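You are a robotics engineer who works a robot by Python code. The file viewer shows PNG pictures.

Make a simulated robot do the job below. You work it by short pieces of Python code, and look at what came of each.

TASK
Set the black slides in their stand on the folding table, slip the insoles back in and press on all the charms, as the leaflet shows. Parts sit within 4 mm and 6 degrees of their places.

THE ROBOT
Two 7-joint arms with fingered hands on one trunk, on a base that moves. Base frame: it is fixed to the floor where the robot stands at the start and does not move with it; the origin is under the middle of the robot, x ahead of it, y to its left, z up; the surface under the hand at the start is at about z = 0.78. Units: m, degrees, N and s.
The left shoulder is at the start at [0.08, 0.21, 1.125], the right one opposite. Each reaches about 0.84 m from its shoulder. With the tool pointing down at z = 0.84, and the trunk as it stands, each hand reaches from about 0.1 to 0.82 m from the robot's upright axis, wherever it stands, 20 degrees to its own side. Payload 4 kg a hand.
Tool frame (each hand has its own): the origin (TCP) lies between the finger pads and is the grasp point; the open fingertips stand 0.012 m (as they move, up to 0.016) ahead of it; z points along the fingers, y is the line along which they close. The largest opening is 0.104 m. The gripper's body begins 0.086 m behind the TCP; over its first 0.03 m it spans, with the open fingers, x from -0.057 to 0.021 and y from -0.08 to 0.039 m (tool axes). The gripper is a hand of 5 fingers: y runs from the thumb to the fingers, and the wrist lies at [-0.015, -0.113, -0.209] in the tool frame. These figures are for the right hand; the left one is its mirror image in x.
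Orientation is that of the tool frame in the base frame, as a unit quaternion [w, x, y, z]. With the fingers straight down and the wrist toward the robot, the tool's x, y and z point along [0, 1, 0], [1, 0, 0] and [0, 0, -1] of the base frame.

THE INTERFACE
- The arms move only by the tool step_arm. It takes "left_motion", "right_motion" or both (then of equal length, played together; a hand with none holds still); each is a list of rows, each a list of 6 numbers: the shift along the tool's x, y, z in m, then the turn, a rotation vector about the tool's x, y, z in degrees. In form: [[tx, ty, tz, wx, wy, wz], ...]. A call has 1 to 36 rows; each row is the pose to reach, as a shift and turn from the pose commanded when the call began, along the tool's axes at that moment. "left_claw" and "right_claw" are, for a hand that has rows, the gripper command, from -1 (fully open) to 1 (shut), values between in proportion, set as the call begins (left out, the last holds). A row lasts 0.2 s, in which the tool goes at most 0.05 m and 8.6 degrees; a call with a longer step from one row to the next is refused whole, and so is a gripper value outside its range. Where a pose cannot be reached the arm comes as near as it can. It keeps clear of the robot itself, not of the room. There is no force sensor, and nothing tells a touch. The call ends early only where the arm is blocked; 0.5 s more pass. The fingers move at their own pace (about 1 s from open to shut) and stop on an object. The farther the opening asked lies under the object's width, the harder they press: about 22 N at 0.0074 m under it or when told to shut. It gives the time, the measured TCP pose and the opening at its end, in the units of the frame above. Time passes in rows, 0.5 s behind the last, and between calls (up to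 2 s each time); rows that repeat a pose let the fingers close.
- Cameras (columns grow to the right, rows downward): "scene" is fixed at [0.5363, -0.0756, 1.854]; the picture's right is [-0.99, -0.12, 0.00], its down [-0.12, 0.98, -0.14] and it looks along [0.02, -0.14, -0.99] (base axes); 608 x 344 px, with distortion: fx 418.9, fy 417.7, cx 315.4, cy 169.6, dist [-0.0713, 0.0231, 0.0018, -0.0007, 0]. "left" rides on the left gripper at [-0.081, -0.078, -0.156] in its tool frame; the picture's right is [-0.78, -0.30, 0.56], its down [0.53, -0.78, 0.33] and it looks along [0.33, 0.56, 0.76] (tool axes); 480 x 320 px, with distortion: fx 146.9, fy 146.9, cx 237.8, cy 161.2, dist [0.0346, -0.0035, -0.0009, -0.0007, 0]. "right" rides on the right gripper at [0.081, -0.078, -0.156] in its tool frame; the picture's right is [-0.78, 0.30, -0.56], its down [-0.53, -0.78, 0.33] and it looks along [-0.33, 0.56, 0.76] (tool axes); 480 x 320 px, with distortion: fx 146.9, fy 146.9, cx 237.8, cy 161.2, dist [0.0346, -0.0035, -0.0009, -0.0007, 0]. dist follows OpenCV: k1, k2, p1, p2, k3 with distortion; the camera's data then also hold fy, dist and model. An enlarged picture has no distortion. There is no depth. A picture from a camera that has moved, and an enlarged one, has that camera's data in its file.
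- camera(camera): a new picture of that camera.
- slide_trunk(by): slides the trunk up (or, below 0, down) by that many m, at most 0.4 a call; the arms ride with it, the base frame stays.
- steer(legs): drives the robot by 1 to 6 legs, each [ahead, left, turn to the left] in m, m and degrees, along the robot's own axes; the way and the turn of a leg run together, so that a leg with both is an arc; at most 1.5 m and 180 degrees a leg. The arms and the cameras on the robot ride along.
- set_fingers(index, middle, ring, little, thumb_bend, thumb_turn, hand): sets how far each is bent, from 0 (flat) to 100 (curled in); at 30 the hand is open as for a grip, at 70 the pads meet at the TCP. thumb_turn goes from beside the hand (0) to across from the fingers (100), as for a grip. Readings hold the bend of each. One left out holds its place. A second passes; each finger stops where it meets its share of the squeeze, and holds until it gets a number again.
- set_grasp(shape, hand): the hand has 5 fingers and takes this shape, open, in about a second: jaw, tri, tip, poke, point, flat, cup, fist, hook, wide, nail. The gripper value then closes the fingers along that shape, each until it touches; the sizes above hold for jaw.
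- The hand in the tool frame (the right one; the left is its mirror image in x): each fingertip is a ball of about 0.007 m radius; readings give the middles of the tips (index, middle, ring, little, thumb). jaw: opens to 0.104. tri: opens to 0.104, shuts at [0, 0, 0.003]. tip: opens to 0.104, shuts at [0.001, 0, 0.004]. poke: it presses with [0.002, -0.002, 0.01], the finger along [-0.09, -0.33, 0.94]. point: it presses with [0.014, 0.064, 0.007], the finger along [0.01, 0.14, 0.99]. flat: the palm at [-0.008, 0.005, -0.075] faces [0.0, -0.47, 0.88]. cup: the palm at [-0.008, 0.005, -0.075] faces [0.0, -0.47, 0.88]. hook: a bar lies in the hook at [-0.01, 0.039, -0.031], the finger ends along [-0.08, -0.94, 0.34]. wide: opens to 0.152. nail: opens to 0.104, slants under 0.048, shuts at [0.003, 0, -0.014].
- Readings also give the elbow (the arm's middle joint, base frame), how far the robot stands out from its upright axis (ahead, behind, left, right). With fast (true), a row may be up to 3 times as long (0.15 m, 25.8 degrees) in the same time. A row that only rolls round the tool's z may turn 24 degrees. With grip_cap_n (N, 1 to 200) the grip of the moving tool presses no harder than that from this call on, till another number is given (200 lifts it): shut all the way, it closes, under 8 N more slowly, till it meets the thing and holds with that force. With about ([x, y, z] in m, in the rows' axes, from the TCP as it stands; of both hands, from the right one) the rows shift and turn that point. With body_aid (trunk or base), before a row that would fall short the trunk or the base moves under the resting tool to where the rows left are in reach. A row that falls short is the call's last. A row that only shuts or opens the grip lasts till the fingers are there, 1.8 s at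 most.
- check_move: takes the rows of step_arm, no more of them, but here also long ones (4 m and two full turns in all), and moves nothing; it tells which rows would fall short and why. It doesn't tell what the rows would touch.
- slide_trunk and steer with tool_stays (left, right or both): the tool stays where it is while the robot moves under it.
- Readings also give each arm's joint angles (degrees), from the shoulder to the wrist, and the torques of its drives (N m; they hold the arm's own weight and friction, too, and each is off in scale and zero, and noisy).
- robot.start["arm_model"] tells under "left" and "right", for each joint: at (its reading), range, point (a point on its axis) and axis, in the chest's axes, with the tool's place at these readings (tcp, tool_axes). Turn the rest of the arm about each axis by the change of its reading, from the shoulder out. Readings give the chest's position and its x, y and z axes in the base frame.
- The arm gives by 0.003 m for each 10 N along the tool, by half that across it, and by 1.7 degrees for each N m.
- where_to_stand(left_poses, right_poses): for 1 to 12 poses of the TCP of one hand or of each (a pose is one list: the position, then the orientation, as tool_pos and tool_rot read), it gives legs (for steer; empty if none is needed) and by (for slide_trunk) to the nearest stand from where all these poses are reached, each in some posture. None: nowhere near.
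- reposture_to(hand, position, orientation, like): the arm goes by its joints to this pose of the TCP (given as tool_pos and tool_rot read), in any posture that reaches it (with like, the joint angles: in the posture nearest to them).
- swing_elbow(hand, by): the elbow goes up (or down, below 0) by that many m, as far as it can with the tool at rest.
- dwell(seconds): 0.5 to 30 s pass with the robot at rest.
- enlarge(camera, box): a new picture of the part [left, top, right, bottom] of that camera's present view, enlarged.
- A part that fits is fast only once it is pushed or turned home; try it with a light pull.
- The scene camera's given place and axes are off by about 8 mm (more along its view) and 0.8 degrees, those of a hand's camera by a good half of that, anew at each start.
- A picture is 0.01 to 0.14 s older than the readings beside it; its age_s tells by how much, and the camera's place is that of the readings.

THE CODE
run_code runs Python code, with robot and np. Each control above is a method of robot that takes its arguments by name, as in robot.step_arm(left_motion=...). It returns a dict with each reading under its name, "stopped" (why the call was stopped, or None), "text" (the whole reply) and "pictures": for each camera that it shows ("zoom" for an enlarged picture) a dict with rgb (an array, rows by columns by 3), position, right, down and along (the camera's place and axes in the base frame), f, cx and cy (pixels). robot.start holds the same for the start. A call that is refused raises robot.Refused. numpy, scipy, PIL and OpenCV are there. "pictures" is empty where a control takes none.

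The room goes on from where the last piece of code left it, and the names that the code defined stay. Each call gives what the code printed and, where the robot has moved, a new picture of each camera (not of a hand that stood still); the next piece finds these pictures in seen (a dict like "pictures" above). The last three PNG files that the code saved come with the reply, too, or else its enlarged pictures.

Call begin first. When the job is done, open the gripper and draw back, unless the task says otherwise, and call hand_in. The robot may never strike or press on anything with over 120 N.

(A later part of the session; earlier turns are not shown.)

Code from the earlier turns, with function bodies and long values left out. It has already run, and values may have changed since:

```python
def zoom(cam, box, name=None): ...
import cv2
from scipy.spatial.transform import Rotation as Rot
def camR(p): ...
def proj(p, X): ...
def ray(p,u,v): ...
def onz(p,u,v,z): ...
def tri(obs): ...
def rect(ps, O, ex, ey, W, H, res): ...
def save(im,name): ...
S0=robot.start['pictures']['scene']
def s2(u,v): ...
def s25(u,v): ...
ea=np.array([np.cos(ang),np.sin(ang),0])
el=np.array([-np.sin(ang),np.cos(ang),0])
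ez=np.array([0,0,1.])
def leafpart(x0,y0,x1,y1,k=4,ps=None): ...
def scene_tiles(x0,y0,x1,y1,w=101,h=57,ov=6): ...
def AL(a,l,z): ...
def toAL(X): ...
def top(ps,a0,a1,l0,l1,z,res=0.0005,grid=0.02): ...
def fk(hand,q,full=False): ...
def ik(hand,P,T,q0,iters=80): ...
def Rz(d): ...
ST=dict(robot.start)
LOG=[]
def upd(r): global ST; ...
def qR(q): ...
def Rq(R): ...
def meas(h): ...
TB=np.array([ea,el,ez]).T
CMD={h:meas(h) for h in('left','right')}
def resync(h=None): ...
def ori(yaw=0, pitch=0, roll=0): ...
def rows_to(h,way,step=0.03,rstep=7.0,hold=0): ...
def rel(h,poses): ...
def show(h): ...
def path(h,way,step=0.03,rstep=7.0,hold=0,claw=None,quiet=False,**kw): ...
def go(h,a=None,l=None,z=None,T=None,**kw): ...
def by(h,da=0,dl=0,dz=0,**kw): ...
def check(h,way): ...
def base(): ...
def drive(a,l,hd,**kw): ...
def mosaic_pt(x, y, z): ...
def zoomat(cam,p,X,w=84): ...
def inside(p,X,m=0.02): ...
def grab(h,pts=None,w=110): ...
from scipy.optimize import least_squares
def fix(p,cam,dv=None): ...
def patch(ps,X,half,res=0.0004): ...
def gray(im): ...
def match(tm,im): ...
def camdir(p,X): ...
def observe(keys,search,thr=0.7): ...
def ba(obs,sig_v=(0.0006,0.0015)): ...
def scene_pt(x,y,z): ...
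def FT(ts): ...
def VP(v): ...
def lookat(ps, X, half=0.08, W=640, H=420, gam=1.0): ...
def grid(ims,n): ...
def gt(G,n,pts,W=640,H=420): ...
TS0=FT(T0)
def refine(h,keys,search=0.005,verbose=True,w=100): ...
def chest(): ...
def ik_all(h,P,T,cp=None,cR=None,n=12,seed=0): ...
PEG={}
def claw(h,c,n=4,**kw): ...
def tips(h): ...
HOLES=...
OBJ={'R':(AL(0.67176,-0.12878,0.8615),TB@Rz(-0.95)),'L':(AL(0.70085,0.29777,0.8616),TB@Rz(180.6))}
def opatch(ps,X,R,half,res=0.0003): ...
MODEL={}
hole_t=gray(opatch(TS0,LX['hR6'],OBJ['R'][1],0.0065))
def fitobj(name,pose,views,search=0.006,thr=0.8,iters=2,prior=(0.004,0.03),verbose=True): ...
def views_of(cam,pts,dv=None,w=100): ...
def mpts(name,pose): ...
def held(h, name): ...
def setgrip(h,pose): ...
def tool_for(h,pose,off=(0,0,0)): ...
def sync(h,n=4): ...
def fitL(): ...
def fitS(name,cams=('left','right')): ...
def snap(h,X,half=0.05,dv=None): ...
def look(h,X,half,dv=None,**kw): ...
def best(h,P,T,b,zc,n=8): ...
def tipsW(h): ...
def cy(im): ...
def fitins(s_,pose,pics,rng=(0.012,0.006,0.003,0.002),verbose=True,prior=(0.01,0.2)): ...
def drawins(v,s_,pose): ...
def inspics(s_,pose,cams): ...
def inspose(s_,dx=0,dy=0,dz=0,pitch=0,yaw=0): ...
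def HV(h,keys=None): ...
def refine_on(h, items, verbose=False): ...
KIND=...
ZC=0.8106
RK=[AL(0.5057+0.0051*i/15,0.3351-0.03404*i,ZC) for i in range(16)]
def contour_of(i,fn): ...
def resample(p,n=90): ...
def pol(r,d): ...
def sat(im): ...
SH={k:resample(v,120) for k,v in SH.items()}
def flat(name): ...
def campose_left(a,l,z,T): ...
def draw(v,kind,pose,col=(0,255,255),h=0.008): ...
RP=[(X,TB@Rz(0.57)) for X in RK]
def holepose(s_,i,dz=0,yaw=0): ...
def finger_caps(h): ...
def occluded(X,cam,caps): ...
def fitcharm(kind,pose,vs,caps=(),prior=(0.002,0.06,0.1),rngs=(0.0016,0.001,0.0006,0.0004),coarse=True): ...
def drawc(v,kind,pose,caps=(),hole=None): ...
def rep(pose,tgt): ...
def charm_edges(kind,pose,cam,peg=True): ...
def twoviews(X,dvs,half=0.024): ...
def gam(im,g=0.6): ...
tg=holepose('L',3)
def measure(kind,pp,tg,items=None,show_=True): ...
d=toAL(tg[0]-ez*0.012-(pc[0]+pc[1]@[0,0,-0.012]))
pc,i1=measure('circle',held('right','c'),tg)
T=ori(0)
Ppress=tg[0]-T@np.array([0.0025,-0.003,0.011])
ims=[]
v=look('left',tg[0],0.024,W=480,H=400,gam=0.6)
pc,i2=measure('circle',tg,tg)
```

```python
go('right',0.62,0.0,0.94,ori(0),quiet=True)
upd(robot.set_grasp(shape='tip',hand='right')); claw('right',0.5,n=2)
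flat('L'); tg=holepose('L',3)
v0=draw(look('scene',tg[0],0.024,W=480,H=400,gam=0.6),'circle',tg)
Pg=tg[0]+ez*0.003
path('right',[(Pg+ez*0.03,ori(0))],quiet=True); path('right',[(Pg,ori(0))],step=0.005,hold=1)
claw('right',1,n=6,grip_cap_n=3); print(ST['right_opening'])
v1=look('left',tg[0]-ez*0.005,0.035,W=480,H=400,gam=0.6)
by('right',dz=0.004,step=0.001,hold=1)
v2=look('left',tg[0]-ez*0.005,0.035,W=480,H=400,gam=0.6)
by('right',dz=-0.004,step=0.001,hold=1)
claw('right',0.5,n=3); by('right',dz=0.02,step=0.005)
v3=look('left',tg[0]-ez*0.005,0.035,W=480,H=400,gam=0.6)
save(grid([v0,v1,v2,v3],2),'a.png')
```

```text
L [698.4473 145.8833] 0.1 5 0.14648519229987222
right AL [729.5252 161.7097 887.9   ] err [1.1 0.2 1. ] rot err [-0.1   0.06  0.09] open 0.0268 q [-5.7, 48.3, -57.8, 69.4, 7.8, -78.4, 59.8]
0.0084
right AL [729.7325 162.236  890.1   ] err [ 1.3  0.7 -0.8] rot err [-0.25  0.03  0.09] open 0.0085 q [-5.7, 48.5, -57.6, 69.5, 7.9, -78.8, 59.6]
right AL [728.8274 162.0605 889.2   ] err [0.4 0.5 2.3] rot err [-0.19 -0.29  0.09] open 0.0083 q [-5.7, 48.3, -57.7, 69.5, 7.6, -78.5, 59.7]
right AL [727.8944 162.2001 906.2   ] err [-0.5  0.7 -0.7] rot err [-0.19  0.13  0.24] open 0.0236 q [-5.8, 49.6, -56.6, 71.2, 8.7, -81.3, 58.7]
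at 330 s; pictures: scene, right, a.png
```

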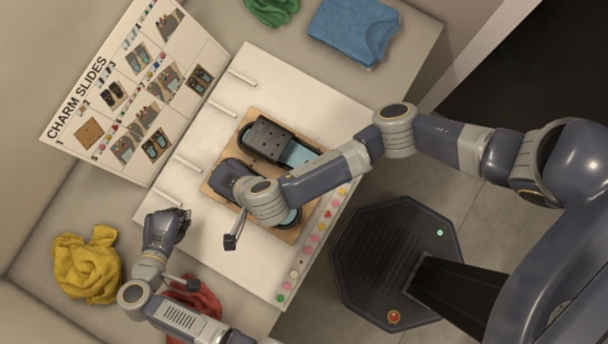

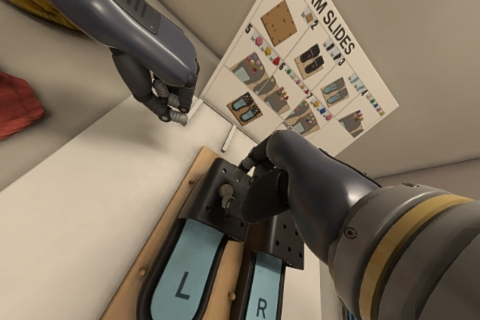

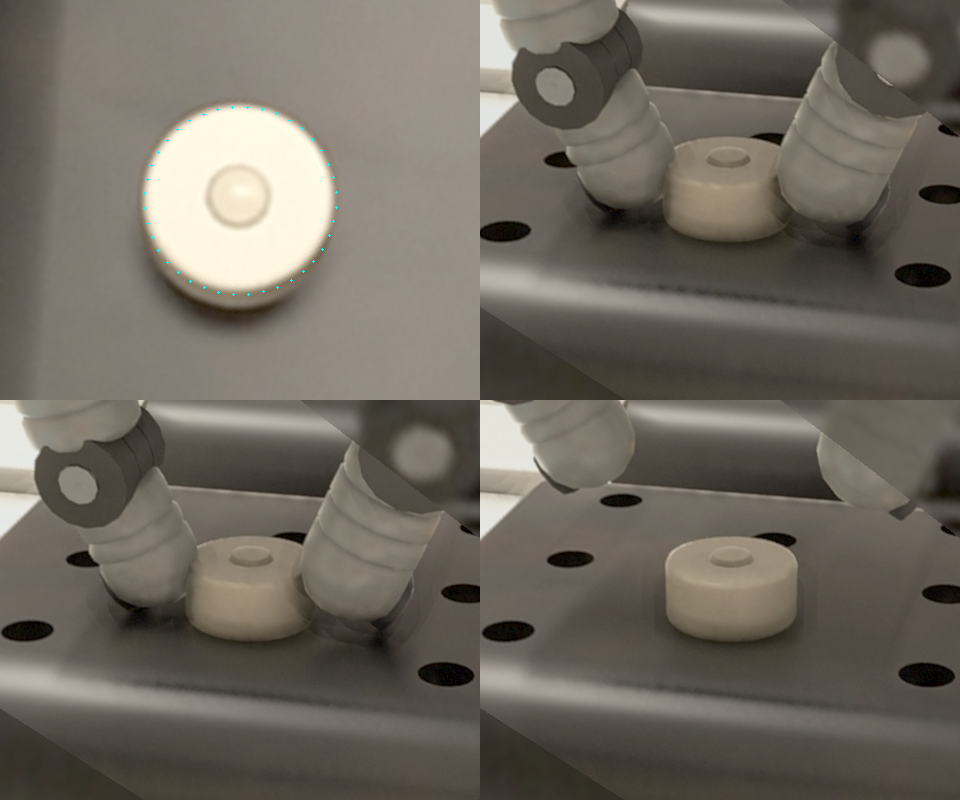

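```python
path('right',[(Pg+ez*0.0015,ori(0))],step=0.005,hold=1)
claw('right',1,n=6,grip_cap_n=4); print(ST['right_opening'])
vv=[look('left',tg[0]-ez*0.005,0.035,W=480,H=400,gam=0.6)]
for k in range(2):
    by('right',dz=0.003,step=0.001,hold=1); print(tips('right')[[0,4]])
    vv.append(look('left',tg[0]-ez*0.005,0.035,W=480,H=400,gam=0.6))
save(grid(vv,3),'a.png')
```

```text
right AL [727.2844 160.8444 888.9   ] err [-1.1 -0.7  0.5] rot err [-0.1   0.06  0.09] open 0.0236 q [-5.9, 48.0, -57.1, 69.6, 7.4, -78.8, 59.4]
0.0141
right AL [730.1671 161.9888 891.4   ] err [1.7 0.5 0. ] rot err [-0.1   0.06  0.09] open 0.0142 q [-6.0, 48.4, -56.9, 69.6, 7.7, -79.1, 59.1]
[[ 0.0011  0.0139  0.0046]
 [ 0.     -0.0163  0.0026]]
right AL [729.7365 161.4744 894.1   ] err [ 1.3 -0.1 -0.3] rot err [-0.1   0.06  0.09] open 0.0143 q [-6.0, 48.6, -56.7, 69.9, 7.8, -79.6, 59.0]
[[ 0.0011  0.0139  0.0046]
 [ 0.     -0.0163  0.0026]]
at 336 s; pictures: scene, right, a.png
```

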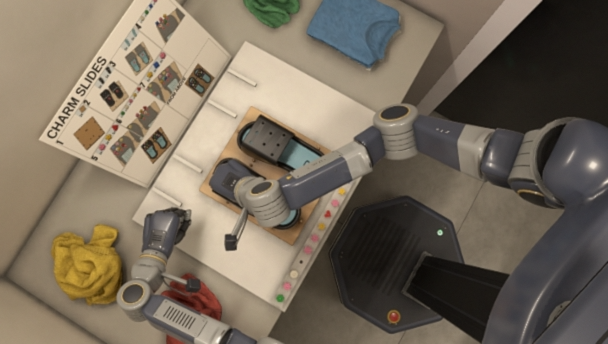

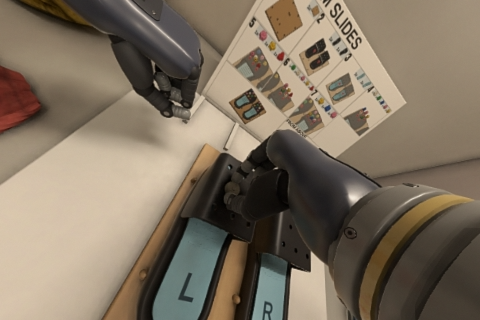

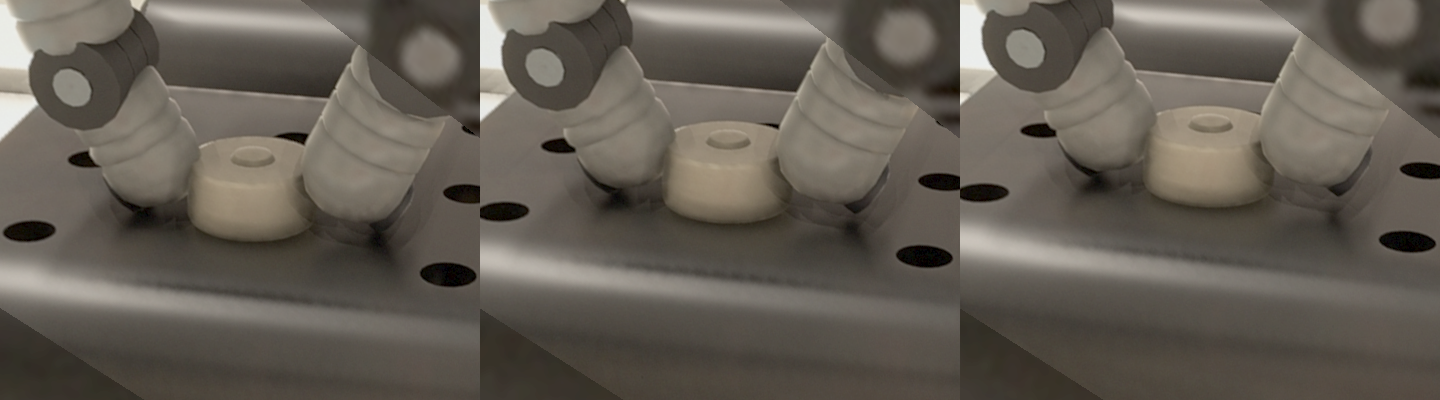

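```python
by('right',dz=-0.0058,step=0.001,hold=1)
claw('right',0.5,n=3); by('right',dz=0.03,step=0.006,quiet=True)
go('right',0.56,-0.05,0.93,ori(0),quiet=True)
flat('L'); flat('R')
SP={k:AL(*PEG[k]) for k in('Lheel','Rheel','Ltoe','Rtoe','Lor','Lof')}
SC={'nl':AL(0.5455,0.209,0.8058),'fl':AL(0.8235,0.2115,0.8058),'fr':AL(0.8262,-0.0462,0.8058),'nr':AL(0.5482,-0.049,0.8058)}
def standcheck():
    out={}
    for k,X in SC.items():
        z=[fix(zoomat('scene',fix(S0,'scene'),X,101),'scene')]
        d,sc=match(gray(patch(TS0,X,0.008,0.0002)),gray(patch(z,X,0.013,0.0002)))
        out[k]=(None if d is None else np.round([-d[1]*0.2,-d[0]*0.2],2).tolist(),round(sc,2))
    print('stand shift',out)
standcheck()
save(top(FT(scene_tiles(170,60,350,260)),0.53,0.84,-0.07,0.23,0.83,res=0.0004,grid=0.01),'b.png')
```

```text
right AL [728.2851 162.8061 889.    ] err [-0.1  1.3  0.4] rot err [-0.19  0.13  0.09] open 0.0143 q [-6.1, 48.2, -56.8, 69.4, 7.4, -78.9, 59.2]
L [697.9424 146.9477] -0.04 5 0.14771807494051714
R [698.2547  16.7379] 0.36 6 0.109661633267151
stand shift {'nl': ([0.2800000011920929, 0.38999998569488525], 0.99), 'fl': ([0.3799999952316284, 0.20000000298023224], 0.99), 'fr': ([0.3400000035762787, 0.20999999344348907], 0.99), 'nr': ([0.09000000357627869, 0.30000001192092896], 0.99)}
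at 343 s; pictures: scene, right, b.png
```

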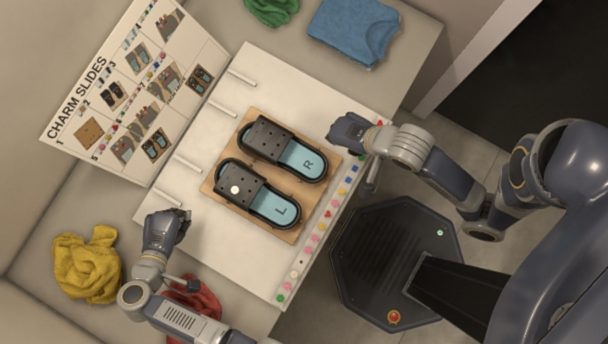

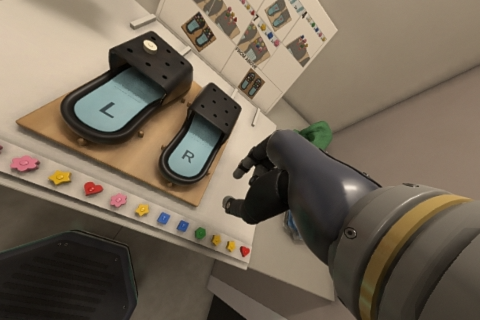

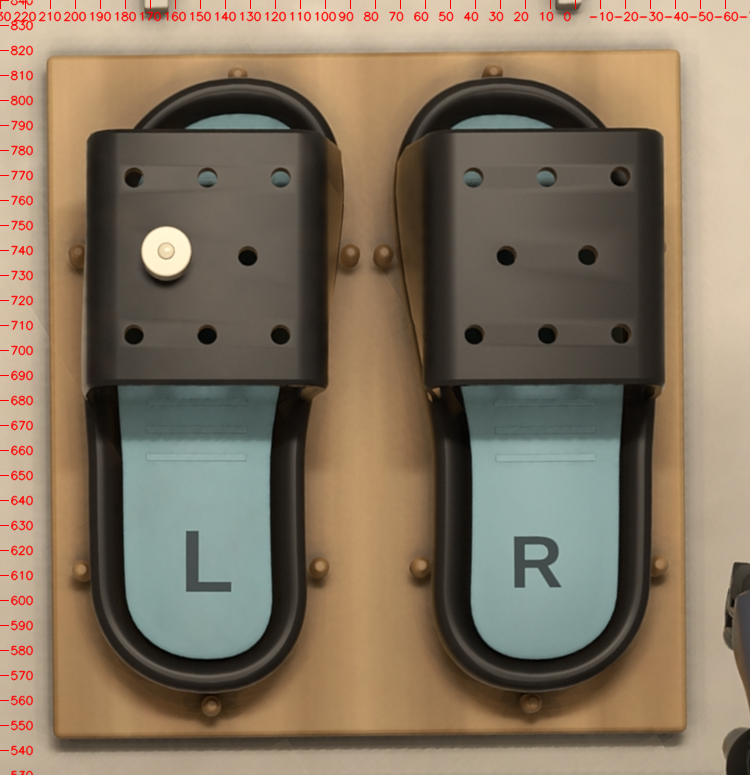

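```python
FILLED={('L',3):'circle'}
LMK={}
for s_ in 'LR':
    pp=inspose(s_); x,tm,half=MODEL['i'+s_][0]; X=pp[0]+pp[1]@x; X[2]=0.8319; LMK['i'+s_]=[X,pp[1],tm,half]
    for i in range(8): LMK[s_,i]=[OBJ[s_][0]+OBJ[s_][1]@HOLES[i],OBJ[s_][1],hole_t,0.0065]
SF=fix(S0,'scene')
def survey(verbose=True):
    zs=[SF]+[fix(zoomat('scene',SF,AL(a,l,z),101),'scene') for a,l,z in((0.728,0.146,0.8755),(0.728,0.017,0.8755),(0.615,0.147,0.83),(0.615,0.015,0.83))]
    zs[0]=dict(SF,rgb=np.zeros_like(SF['rgb']))
    for s_ in 'LR':
        ds=[]; miss=[]
        for k in [(s_,i) for i in range(8) if (s_,i) not in FILLED]+['i'+s_]:
            X,R,tm,half=LMK[k]; d,sc=match(tm,gray(opatch(zs,X,R,half+0.0035)))
            if d is not None and sc>0.85:
                dd=-R[:,1]*d[0]*0.0003-R[:,0]*d[1]*0.0003; LMK[k][0]=X+dd; ds.append(dd)
            else: miss.append(k)
        m=np.median(ds,0) if ds else np.zeros(3)
        for k in miss+[k for k in FILLED if k[0]==s_]: LMK[k][0]=LMK[k][0]+m
        A_=HOLES[:,:2]; B_=np.array([toAL(LMK[s_,i][0])[:2] for i in range(8)]); a_=A_-A_.mean(0); b_=B_-B_.mean(0)
        th=np.degrees(np.arctan2(np.cross(a_,b_).sum(),(a_*b_).sum())); t=B_.mean(0)-Rz(th)[:2,:2]@A_.mean(0)
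        OBJ[s_]=(AL(t[0],t[1],0.8755),TB@Rz(th))
        if verbose: print('survey',s_,np.round(t*1000,1),round(th,2),'seen',len(ds),'miss',miss,'shift',np.round(toAL(m)*1000,2)[:2])
def holepose(s_,i,dz=0,yaw=0):
    return LMK[s_,i][0]+ez*(0.0085+dz),OBJ[s_][1]@Rz(yaw)
def refine2(h,near=None):
    p=robot.camera(camera=h)['pictures'][h]; pf=fix(p,h); ob=[]; zs=[]
    keys=[k for k in LMK if k not in FILLED]
    if near is not None: keys=sorted(keys,key=lambda k:np.linalg.norm(LMK[k][0]-near)); keys=[k for k in keys if isinstance(k,str) or np.linalg.norm(LMK[k][0]-near)<0.13]
    for k in keys:
        X,R,tm,half=LMK[k]
        if not inside(pf,X,0.008): continue
        if not any(inside(z,X,half+0.003) for z in zs): zs.append(fix(zoomat(h,pf,X,110),h))
        d,sc=match(tm,gray(opatch([pf]+zs,X,R,half+0.005)))
        if d is not None and sc>0.85: ob.append((X,camdir(pf,X-R[:,1]*d[0]*0.0003-R[:,0]*d[1]*0.0003)))
    def f(x):
        q=fix(p,h,x); r=[np.cross(camR(q)@(X-q['position']),d)/0.0002 for X,d in ob]
        return np.concatenate(r+[x/np.array([0.0007]*3+[0.0015]*3)])
    return least_squares(f,np.zeros(6),x_scale=0.001,loss='soft_l1').x,len(ob)
def measure(kind,pp,tg,h='right',coarse=True):
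    rr={c:refine2(c,tg[0]) for c in('left','right')}; dvs={c:rr[c][0] for c in rr}
    vs=twoviews(pp[0],dvs); caps=finger_caps(h)
    pc,e=fitcharm(kind,pp,vs,caps,coarse=coarse)
    if kind=='circle':
        yw=Rot.from_matrix(pp[1].T@pc[1]).as_rotvec()[2]; pc=(pc[0],pc[1]@Rz(-np.degrees(yw)))
    print('[lm %d %d e %.2f]'%(rr['left'][1],rr['right'][1],e),end=' '); rep(pc,tg)
    return pc,np.hstack([gam(drawc(v,kind,pc,caps,tg[0]-ez*0.0085)) for v in vs])
def cw(w): return 1-2*w/0.104
def pick(i,yaw,shape='tip',w=0.025,off=(0,0),z=0.8128,cap=7,h='right'):
    kind=KIND[i]; T=ori(yaw+0.57); P=RK[i]+T@np.array([off[0],off[1],0]); P[2]=0
    if toAL(CMD[h][0])[2]<0.915: go(h,z=0.92,quiet=True)
    LOG.clear()
    if ST[h+'_shape']!=shape: upd(robot.set_grasp(shape=shape,hand=h))
    path(h,[(P+ez*0.92,T)],claw=cw(w),quiet=True); path(h,[(P+ez*0.86,T)],quiet=True); path(h,[(P+ez*0.83,T)],step=0.015,quiet=True); sync(h,3)
    path(h,[(P+ez*0.822,T)],step=0.005,hold=1,quiet=True)
    survey()
    v=look(h,RK[i]-ez*0.002,0.024,W=480,H=400); caps=finger_caps(h)
    pc,e=fitcharm(kind,RP[i],[v],caps,prior=(0.002,0.005,0.03))
    o=v['position']; X=o+(pc[0]-o)*(ZC-o[2])/(pc[0][2]-o[2])
    Pm,Tm=meas(h); d=X+T@np.array([off[0],off[1],0])-Pm; d[2]=0
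    print('pick corr',np.round(toAL(d)*1000,2),'e',round(e,2),'open',ST[h+'_opening'],toAL(ST[h+'_elbow']))
    i0=gam(drawc(v,kind,pc,caps))
    if np.linalg.norm(d)>0.003: save(i0,'a.png'); raise RuntimeError('pick correction too big')
    P=P+0.7*d
    path(h,[(P+ez*z,T)],step=0.003,hold=1)
    claw(h,1,n=6,grip_cap_n=cap); setgrip(h,RP[i])
    by(h,dz=0.012,step=0.003,quiet=True); by(h,dz=0.02,step=0.008,quiet=True)
    pp=held(h,'c'); v=look(h,pp[0]-ez*0.002,0.024,W=480,H=400); caps=finger_caps(h)
    pc,e=fitcharm(kind,pp,[v],caps,prior=(0.001,0.06,0.1)); print('in hand',ST[h+'_opening'],end=' '); rep(pc,pp)
    return np.hstack([i0,gam(drawc(v,kind,pc,caps))])
def hover(kind,s_,j,yaw,h='right',dz=0.014):
    tg=holepose(s_,j,0,yaw)
    go(h,z=0.918,quiet=True)
    path(h,[tool_for(h,tg,(0,0,0.03))],quiet=True,rstep=6)
    path(h,[tool_for(h,tg,(0,0,dz))],step=0.006,hold=1)
    pc,im=measure(kind,held(h,'c'),tg,h); setgrip(h,pc)
    return tg,pc,im
i0=pick(12,0,w=0.0235)
tg,pc,i1=hover('hex','L',4,30)
save(np.vstack([i0,i1]),'a.png')
```

```text
sync right [-0.2182  0.4883 -0.2   ] [ 0.1492  0.328  -0.0183]
survey L [697.9 147. ] -0.03 seen 6 miss [('L', 1), ('L', 2)] shift [-0.06  0.05]
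survey R [698.2  16.7] 0.36 seen 6 miss [('R', 0), ('R', 1), ('R', 2)] shift [-0.06  0.01]
pick corr [-0.5   0.99  0.  ] e 0.05 open 0.0244 [ 0.0986 -0.0506  1.0024]
right AL [509.2907 -72.1009 813.    ] err [-0.1  0.6  0.2] rot err [-0.12 -0.19 -0.07] open 0.0244 q [26.8, -31.1, -22.6, 119.2, -5.8, -53.1, -9.7]
in hand 0.0146 top off [0.08 0.72 0.62] peg off [-0.43  1.18] yaw,pitch,roll [0.9 2.4 2.3]
right AL [728.4414 133.105  905.    ] err [1.1 1.2 4.8] rot err [ 0.11 -0.4  -0.15] open 0.0001 q [1.8, 40.0, -43.7, 77.9, 19.0, -70.5, 13.4]
[lm 7 5 e 0.14] top off [ 0.87 -0.54 14.72] peg off [ 1.29 -2.3 ] yaw,pitch,roll [-14.6   0.3  -8.7]
at 360 s; pictures: scene, right, a.png
```

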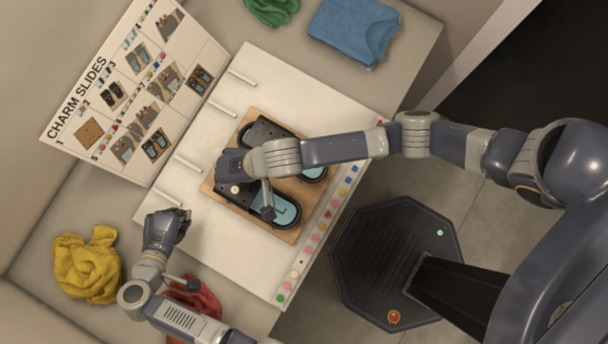

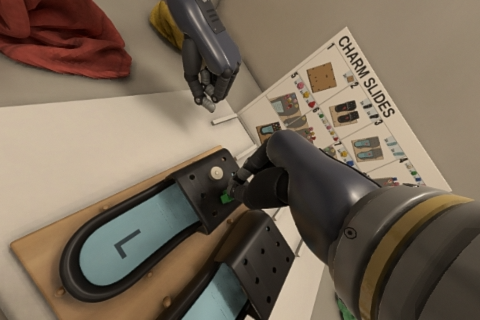

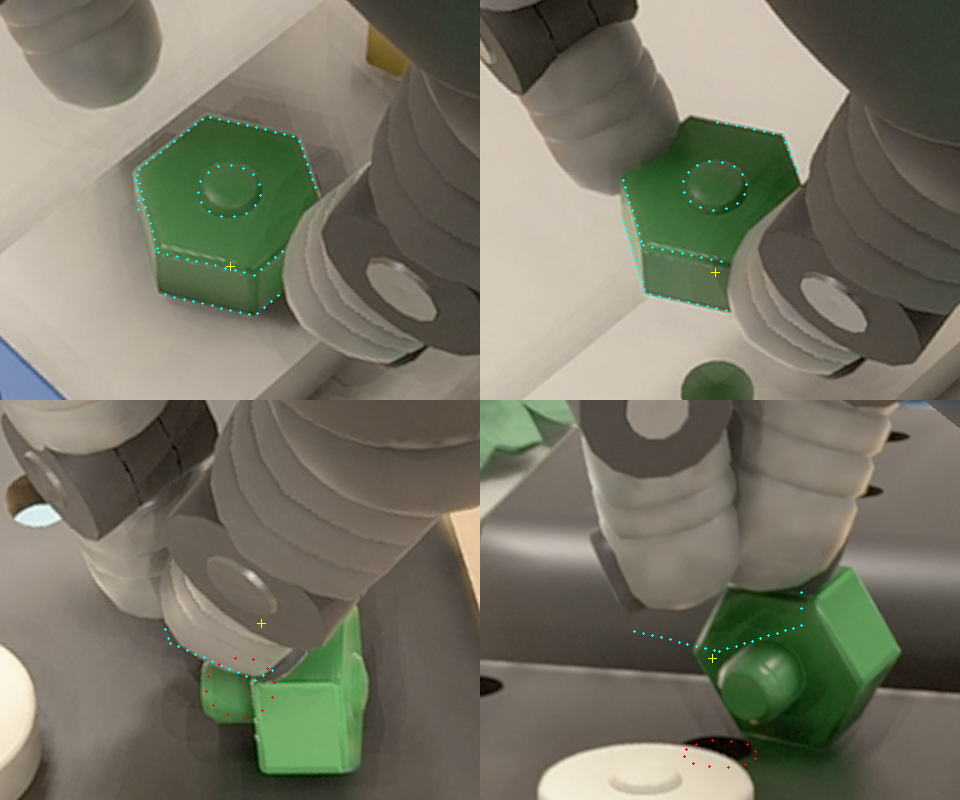

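```python
print(tipsW('right')[[0,4]], ST['right_bend'])
by('right',dz=0.008,step=0.001,hold=1)
by('right',dz=0.025,step=0.004,hold=1)
Xh=AL(0.722,0.127,0.884)
rr={c:refine2(c,Xh) for c in('left','right')}; print(rr)
HVs=[look(c,Xh,0.03,rr[c][0],W=600,H=480) for c in('right','left')]
save(gam(grid(HVs,2)),'a.png')
```

```text
[[731.6588 136.2072 900.1282]
 [723.0902 130.609  902.658 ]] [67.0, 95.0, 97.0, 98.0, 70.0, 100.0]
right AL [727.6599 131.8929 908.9   ] err [ 0.4 -0.   0.7] rot err [-0.07 -0.22  0.01] open 0.0001 q [2.0, 40.2, -43.6, 78.6, 19.1, -71.5, 13.3]
right AL [726.4956 131.0595 934.    ] err [-0.8 -0.9  0.8] rot err [-0.07 -0.22  0.01] open 0.0001 q [1.6, 42.5, -42.5, 80.6, 20.2, -75.4, 13.8]
{'left': (array([ 0.0007,  0.0007, -0.0012,  0.0009, -0.0006,  0.0003]), 5), 'right': (array([ 0.0003,  0.0002, -0.0008,  0.0004, -0.0002,  0.0004]), 6)}
at 367 s; pictures: scene, right, a.png
```

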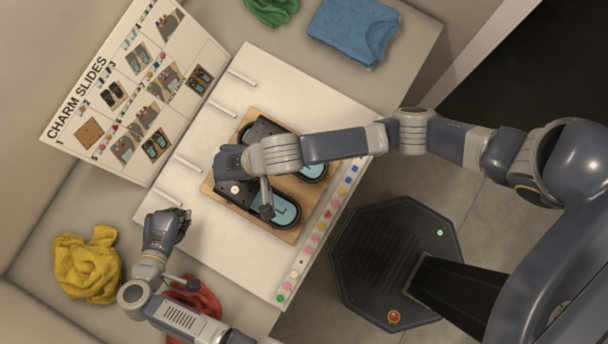

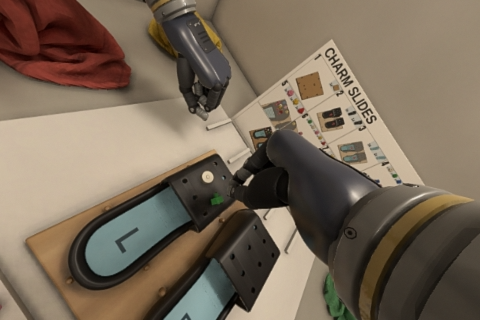

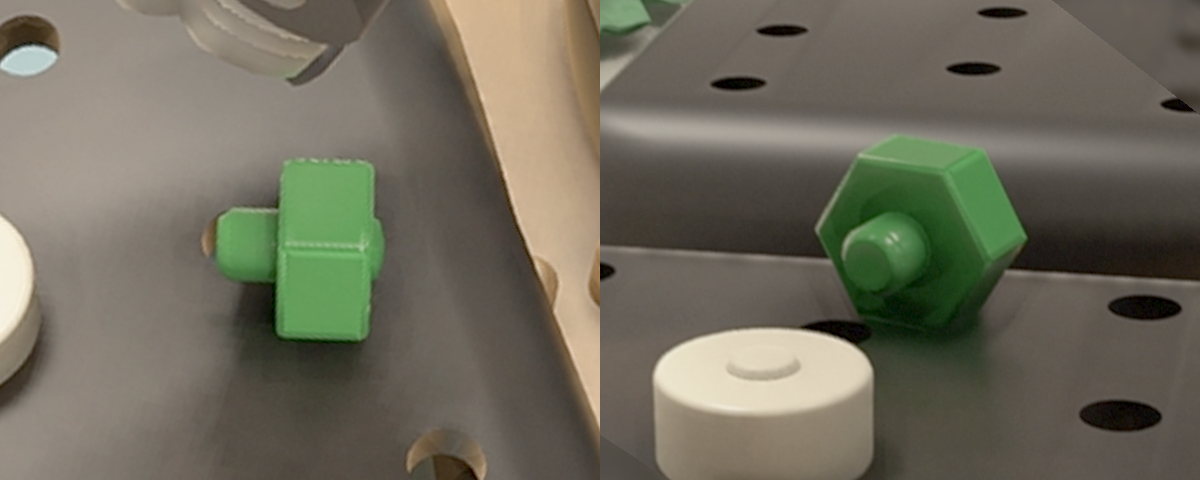

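```python
go('right',0.66,0.03,0.94,ori(45))
sv=look('scene',Xh,0.02,W=600,H=480)
g=lambda pts: gt(HVs,2,pts,600,480)
a1=g([(281,250),(990,238)]); a2=g([(368,249),(1026,238)]); print(a1,a2)
print(g([(282,243),(935,167)]),g([(370,243),(980,147)]),g([(286,160),(858,155)]),g([(373,161),(900,137)]),g([(279,338),(987,257)]),g([(368,338),(1026,238)]),sep='\n')
save(np.hstack([gam(top([sv],0.70,0.748,0.10,0.16,0.8925,res=0.0001,grid=0.005)),gam(sv['rgb'])]),'a.png')
```

```text
right AL [660.5728  29.8811 941.6   ] err [ 0.6 -0.1  1.6] rot err [ 0.07 -0.25 -0.15] open 0.0001 q [24.0, 29.5, -43.5, 100.9, 33.1, -84.8, -14.5]
(array([715.7, 130. , 887.5]), array([3.59, 3.59])) (array([713.8, 121.6, 885. ]), array([4.28, 4.28]))
(array([717.9, 130.1, 892.8]), array([0.12, 0.12]))
(array([715. , 122.1, 892.7]), array([0.3, 0.3]))
(array([726.3, 127.1, 892.8]), array([0.1, 0.1]))
(array([723.7, 118.9, 892.4]), array([0.31, 0.31]))
(array([712.3, 132.2, 884.5]), array([0.25, 0.25]))
(array([709.7, 123.8, 883.8]), array([0.02, 0.02]))
at 370 s; pictures: scene, right, a.png
```

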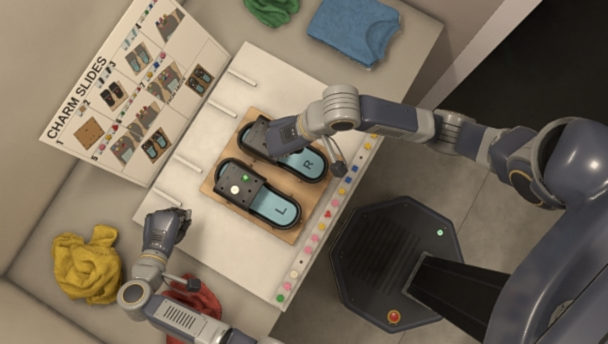

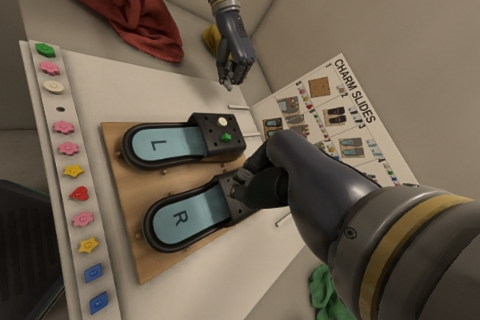

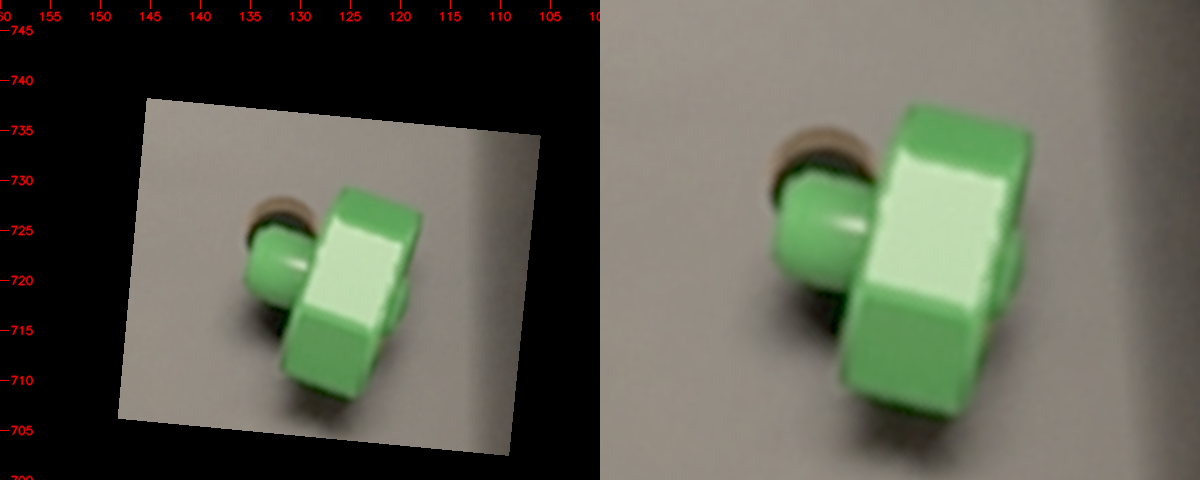

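```python
CH=0.0088
def az(d): return ea*np.cos(np.radians(d))+el*np.sin(np.radians(d))
G=AL(0.7207,0.1245,0.8841)+az(-110)*0.001
BM=np.array([0.0004,-0.0005,0.0036])
T0h=ori(-20,0,27); P0h=G-T0h@BM
# charm frame: z = dome direction; vertices along its y
zc=az(-110); yc=az(-20); Rc=np.array([np.cross(yc,zc),yc,zc]).T; Oc=AL(0.7207,0.1245,0.8841)+zc*0.0044
GH=(T0h.T@(Oc-P0h),T0h.T@Rc)
def tf(g,pose,dz=0): T=pose[1]@g[1].T; return pose[0]+ez*dz-T@g[0],T
for yw in (60,120):
    tg=holepose('L',4,0,yw-90); w=tf(GH,tg)
    print(yw,np.round(TB.T@w[1],2).tolist())
    way=[(P0h+ez*0.04,T0h),(P0h,T0h),(P0h+ez*0.04,T0h),(P0h+ez*0.045,ori(yw/2-10,0,-18)),tf(GH,tg,0.04),w]
    print(check('right',way)[:300])
    print([(np.round(q).tolist(),round(m),np.round(e,2).tolist()) for q,m,e in ik_all('right',*w,n=8)])
```

```text
60 [[-0.39, 0.5, 0.77], [0.23, 0.87, -0.45], [-0.89, -0.0, -0.45]]
every row is in reach
right fingertips at the last pose, as now bent (base frame): [[0.725, -0.167, 0.88], [0.689, -0.133, 0.917], [0.688, -0.134, 0.935], [0.688, -0.135, 0.948], [0.716, -0.172, 0.883]]
[([2.0, 25.0, -64.0, 78.0, -41.0, -53.0, 0.0], 62, [0.37, -0.14, 0.97]), ([6.0, 55.0, -106.0, 78.0, -18.0, -68.0, 30.0], 41, [0.5, -0.16, 1.08]), ([-83.0, 21.0, 55.0, 78.0, 124.0, 29.0, 149.0], 23, [0.25, -0.02, 0.97]), ([94.0, -66.0, -61.0, 78.0, 54.0, -16.0, 158.0], 0, [0.25, 0.16, 1.14]), ([9.0, 42.0, -92.0, 78.0, 152.0, 63.0, -162.0], 10, [0.45, -0.17, 1.03]), ([87.0, -48.0, -81.0, 78.0, -21.0, -8.0, -103.0], 18, [0.22, 0.11, 1.05]), ([86.0, -35.0, -97.0, 78.0, -55.0, -17.0, -51.0], 21, [0.22, 0.05, 1.0])]
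120 [[-0.39, -0.5, 0.77], [-0.23, 0.87, 0.45], [-0.89, -0.0, -0.45]]
every row is in reach
right fingertips at the last pose, as now bent (base frame): [[0.72, -0.164, 0.88], [0.673, -0.178, 0.917], [0.673, -0.18, 0.935], [0.674, -0.18, 0.948], [0.72, -0.174, 0.883]]
[([30.0, 28.0, -60.0, 73.0, 87.0, -47.0, -144.0], 28, [0.36, -0.2, 0.98]), ([26.0, 26.0, -52.0, 73.0, -98.0, 50.0, 35.0], 65, [0.35, -0.18, 0.97]), ([37.0, 39.0, -81.0, 73.0, -77.0, 36.0, 34.0], 66, [0.39, -0.24, 1.01]), ([-47.0, 69.0, 120.0, 73.0, -12.0, -91.0, 160.0], 12, [0.43, 0.11, 1.15]), ([29.0, 70.0, -121.0, 73.0, 24.0, 20.0, -28.0], 26, [0.49, -0.27, 1.16]), ([3.0, 20.0, -16.0, 73.0, 70.0, -61.0, -148.0], 24, [0.33, -0.13, 0.96])]
at 373 s; pictures: scene
```

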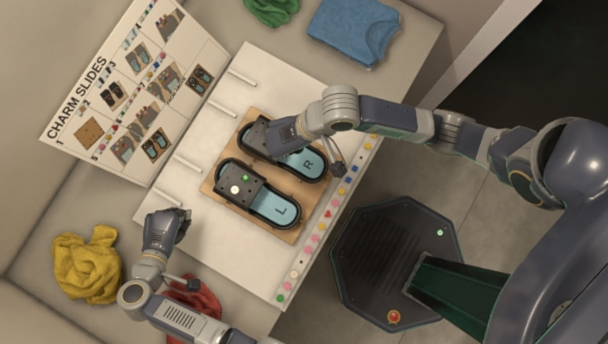

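```python
LOG.clear()
path('right',[(P0h+ez*0.055,T0h)],claw=cw(0.028),quiet=True); path('right',[(P0h+ez*0.035,T0h)],quiet=True); path('right',[(P0h+ez*0.02,T0h)],step=0.008,quiet=True); sync('right',3)
path('right',[(P0h+ez*0.004,T0h)],step=0.004,hold=1)
def ballview(X,half=0.03,h='right',kind=None,pose=None):
    rr={c:refine2(c,X) for c in('left','right')}; P,T=meas(h); dv=rr[h][0]; o=robot.camera(camera=h)['pictures'][h]['position']
    B=[o+dv[:3]+Rot.from_rotvec(dv[3:]).as_matrix()@(P+T@t-o) for t in tips(h)[[0,4]]]
    print('lm',rr['left'][1],rr['right'][1],'balls',np.round([toAL(b)*1000 for b in B],1).tolist())
    vs=[look(c,X,half,rr[c][0],W=600,H=480) for c in('right','left')]; ims=[]
    for v in vs:
        im=drawc(v,kind,pose) if kind else v['rgb'].copy()
        for b in B:
            u,w=proj(v,b); cv2.circle(im,(int(u),int(w)),int(0.007*v['f']/np.linalg.norm(b-v['position'])),(255,0,0),1)
        ims.append(gam(im))
    return np.hstack(ims),B
im,B=ballview(G,kind='hex',pose=(Oc,Rc)); print('G',toAL(G)*1000); save(im,'a.png')
```

```text
sync right [ 0.4863 -0.1323  0.9073] [-0.4108 -0.2003  0.0265]
right AL [719.1155 121.1988 891.3   ] err [-1.  -0.3  0.2] rot err [ 0.19 -0.1   0.19] open 0.0251 q [-1.4, 23.8, -36.5, 87.4, -7.0, -66.7, 70.2]
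lm 5 3 balls [[739.6, 116.2, 889.0], [698.4, 129.9, 889.0]]
G [720.358  123.5603 884.1   ]
at 380 s; pictures: scene, right, a.png
```

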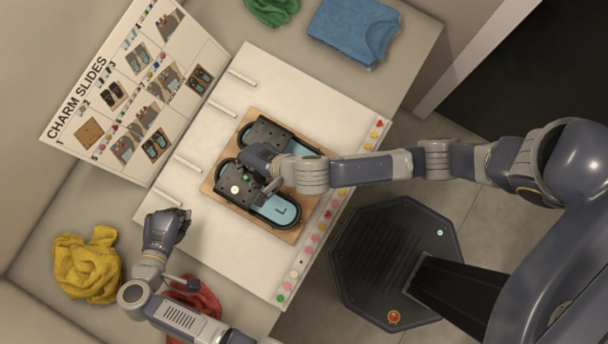

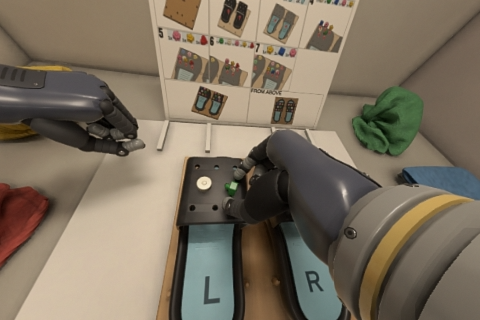

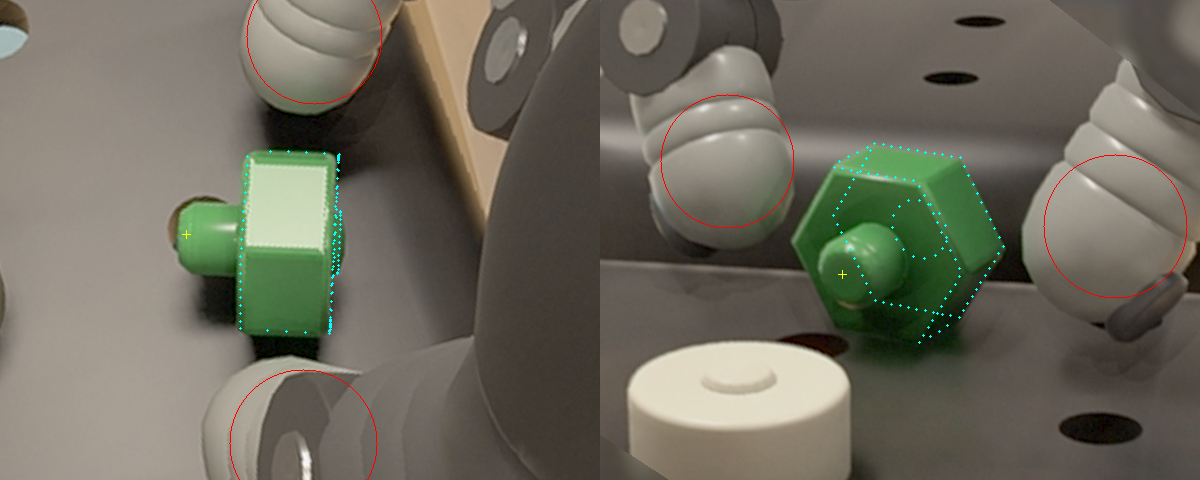

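```python
d=az(70)*0.0010+az(-20)*0.0010-ez*0.0027
path('right',[(CMD['right'][0]+d,CMD['right'][1])],step=0.001,hold=1)
claw('right',1,n=8,grip_cap_n=2); print(ST['right_opening'])
im,B=ballview(G,kind='hex',pose=(Oc,Rc)); save(im,'a.png')
```

```text
right AL [720.8658 122.9413 888.6   ] err [-0.6  0.8  0.2] rot err [ 0.19 -0.1   0.19] open 0.0265 q [-1.4, 23.7, -36.5, 86.9, -7.0, -66.2, 70.3]
0.0162
lm 5 3 balls [[733.2, 121.2, 885.2], [702.0, 129.6, 886.2]]
at 383 s; pictures: scene, right, a.png
```

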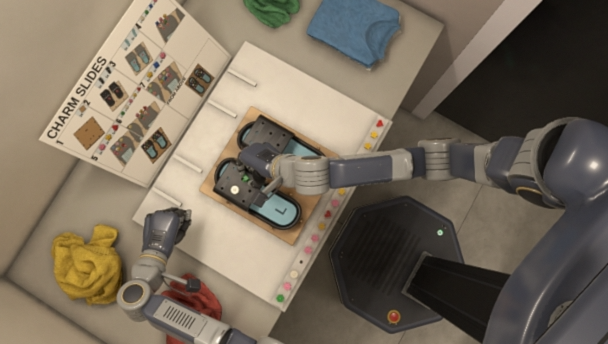

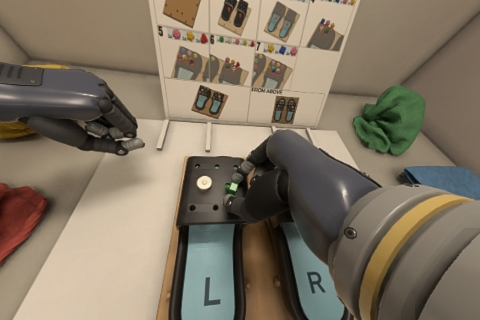

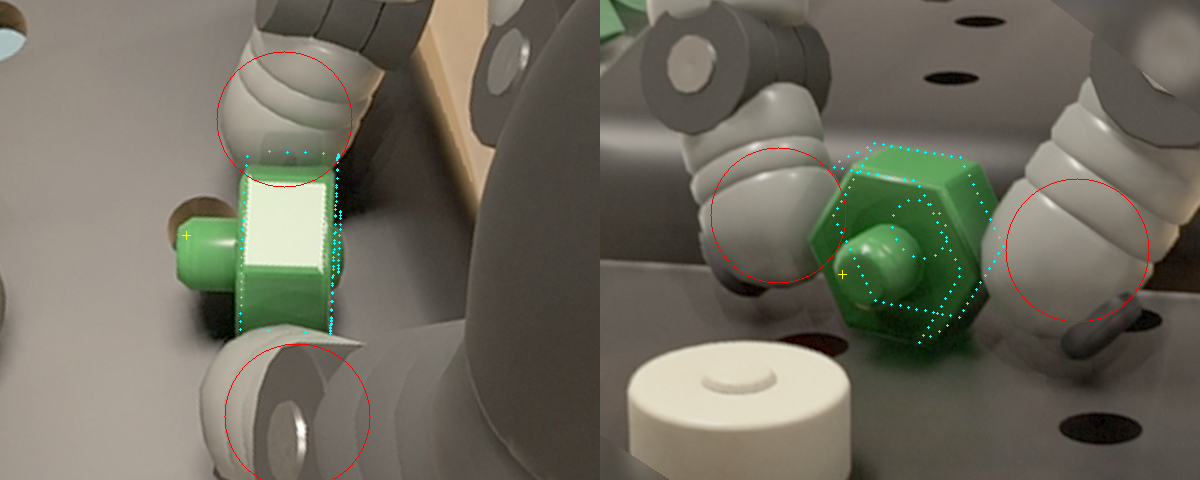

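```python
_ce_up=charm_edges
def charm_edges(kind,pose,cam,peg=True):
    O,R=pose; c=R.T@(cam-O)
    if kind!='hex': return _ce_up(kind,pose,cam)
    p=SH[kind]; t=np.roll(p,-1,0)-np.roll(p,1,0); t/=np.linalg.norm(t,axis=1)[:,None]; n=np.c_[t[:,1],-t[:,0]]
    cn=c/np.linalg.norm(c); side=n@cn[:2]>0.08; X=[];Tn=[]
    for z,f in((0,cn[2]>0.08),(-CH,cn[2]<-0.08)):
        k=side|f; X.append(np.c_[p[k],np.full(k.sum(),z)]); Tn.append(np.c_[t[k],np.zeros(k.sum())])
    for v in 90+60*np.arange(6.):
        if (pol(1,np.array([v-30,v+30]))@cn[:2]).max()>0.08:
            zz=np.linspace(-0.001,-0.0078,10); X.append(np.c_[np.tile(pol(0.0097,np.array([v])),(10,1)),zz]); Tn.append(np.tile([0,0,1.],(10,1)))
    if cn[2]>0.25:
        d=np.arange(0,360,12.); X.append(np.c_[pol(0.0031,d),np.full(len(d),0.0005)]); Tn.append(np.c_[pol(1,d+90),np.zeros(len(d))])
    return np.vstack(X),np.vstack(Tn)
def ballview2(pose,kind='hex',prior=(0.003,0.06,0.1),half=0.024):
    X=pose[0]-pose[1][:,2]*0.004
    rr={c:refine2(c,X) for c in('left','right')}; caps=finger_caps('right')
    vs=[look(c,X,half,rr[c][0],W=480,H=400) for c in('right','left')]
    pc,e=fitcharm(kind,pose,vs,caps,prior=prior)
    C=pc[0]-pc[1][:,2]*CH/2; zc=TB.T@pc[1][:,2]; yc=TB.T@pc[1][:,1]
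    print('centre',np.round(toAL(C)*1000,1),'dome az,el',np.round(np.degrees([np.arctan2(zc[1],zc[0]),np.arcsin(zc[2])]),1),'y az,el',np.round(np.degrees([np.arctan2(yc[1],yc[0]),np.arcsin(yc[2])]),1),'e',round(e,2))
    return pc,np.hstack([gam(drawc(v,kind,pc,caps,LMK['L',4][0])) for v in vs])
pc,i0=ballview2((Oc+az(160)*0.0018,Rc)); setgrip('right',pc)
H4=LMK['L',4][0]; print('hole',toAL(H4)*1000)
def standpose(C,yaw):
    zc=az(yaw-90); yc=az(yaw); return np.array([C[0],C[1],0])+ez*pc[0][2]+zc*CH/2,np.array([np.cross(yc,zc),yc,zc]).T
C0=pc[0]-pc[1][:,2]*CH/2; C1=H4-el*(0.0091+0.0045); dd=toAL(C1-C0); y1=np.degrees(np.arctan2(dd[1],dd[0])); print(dd*1000,y1)
def about(h,C,dyaw,dP): P,T=CMD[h]; return C+dP+Rz(dyaw)@(P-C),Rz(dyaw)@T
y0=np.degrees(np.arctan2(*(TB.T@pc[1][:,1])[[1,0]]))
dP=C1-C0; dP[2]=0
way=[about('right',C0,y1-y0,0*dP),about('right',C0,y1-y0,dP),about('right',C0,0-y0,dP)]
txt=check('right',way); print(txt[:80]); save(i0,'a.png')
```

```text
centre [718.9 125.4 884.1] dome az,el [-110.6    0.6] y az,el [-20.6   1.8] e 0.1
hole [727.9404 131.4767 875.5   ]
[ 9.0311 -7.565  -8.5892] -39.951524026244996
every row is in reach
right fingertips at the last pose, as now bent (base frame
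at 383 s; pictures: scene, a.png
```

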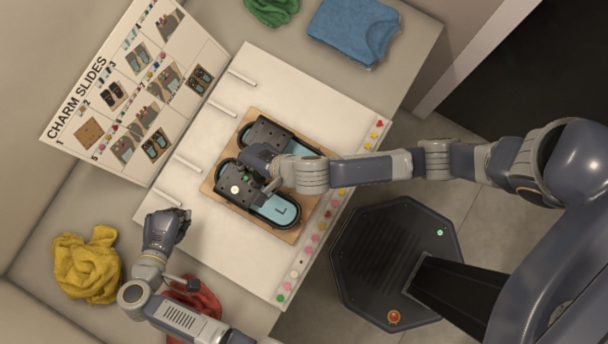

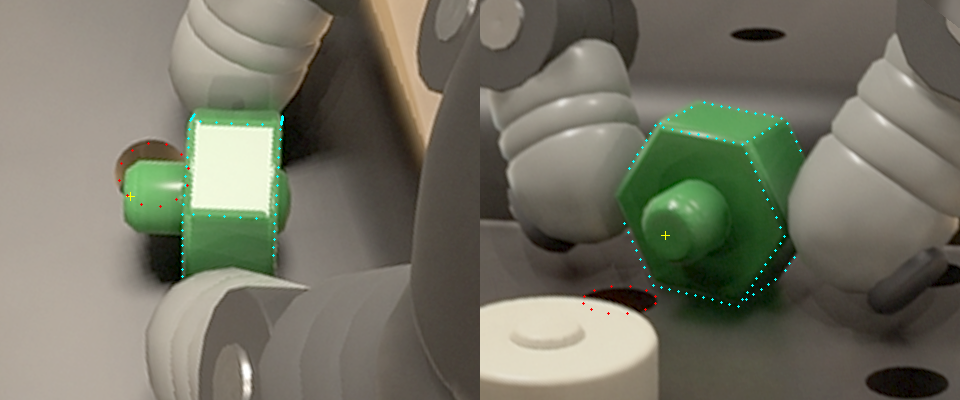

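```python
path('right',way[:2],step=0.002,rstep=3,hold=1)
pc,i0=ballview2(held('right','c'))
C=pc[0]-pc[1][:,2]*CH/2; zc=TB.T@pc[1][:,2]
ims=[i0]
if np.linalg.norm((C-C1)[:2])<0.003 and abs(zc[2])<0.15:
    setgrip('right',pc)
    yy=np.degrees(np.arctan2(*(TB.T@pc[1][:,1])[[1,0]])); dP=C1-C; dP[2]=0
    path('right',[about('right',C,(0-yy)*k/4,dP*k/4) for k in range(1,5)],step=0.002,rstep=3.5,hold=1)
    pc,i1=ballview2(held('right','c')); ims.append(i1); print('want',toAL(C1)*1000)
save(np.vstack(ims),'a.png')
```

```text
right AL [729.2871 114.6082 888.4   ] err [ 0.1  0.7 -0. ] rot err [ 0.17 -0.03  0.11] open 0.016 q [-10.2, 27.0, -34.6, 82.4, -20.3, -77.1, 93.9]
centre [727.9 118.5 884.4] dome az,el [-129.6    0.4] y az,el [-39.5   2.6] e 0.11
right AL [732.5008 115.2422 889.3   ] err [0.7 0.1 0.9] rot err [ 0.32  0.06 -0.11] open 0.016 q [7.6, 27.2, -37.2, 82.9, 17.0, -59.7, 40.1]
centre [728.9 117.8 884.7] dome az,el [-90.1   2.9] y az,el [-0.   1.6] e 0.13
want [727.9404 117.8767 875.5   ]
at 389 s; pictures: scene, right, a.png
```

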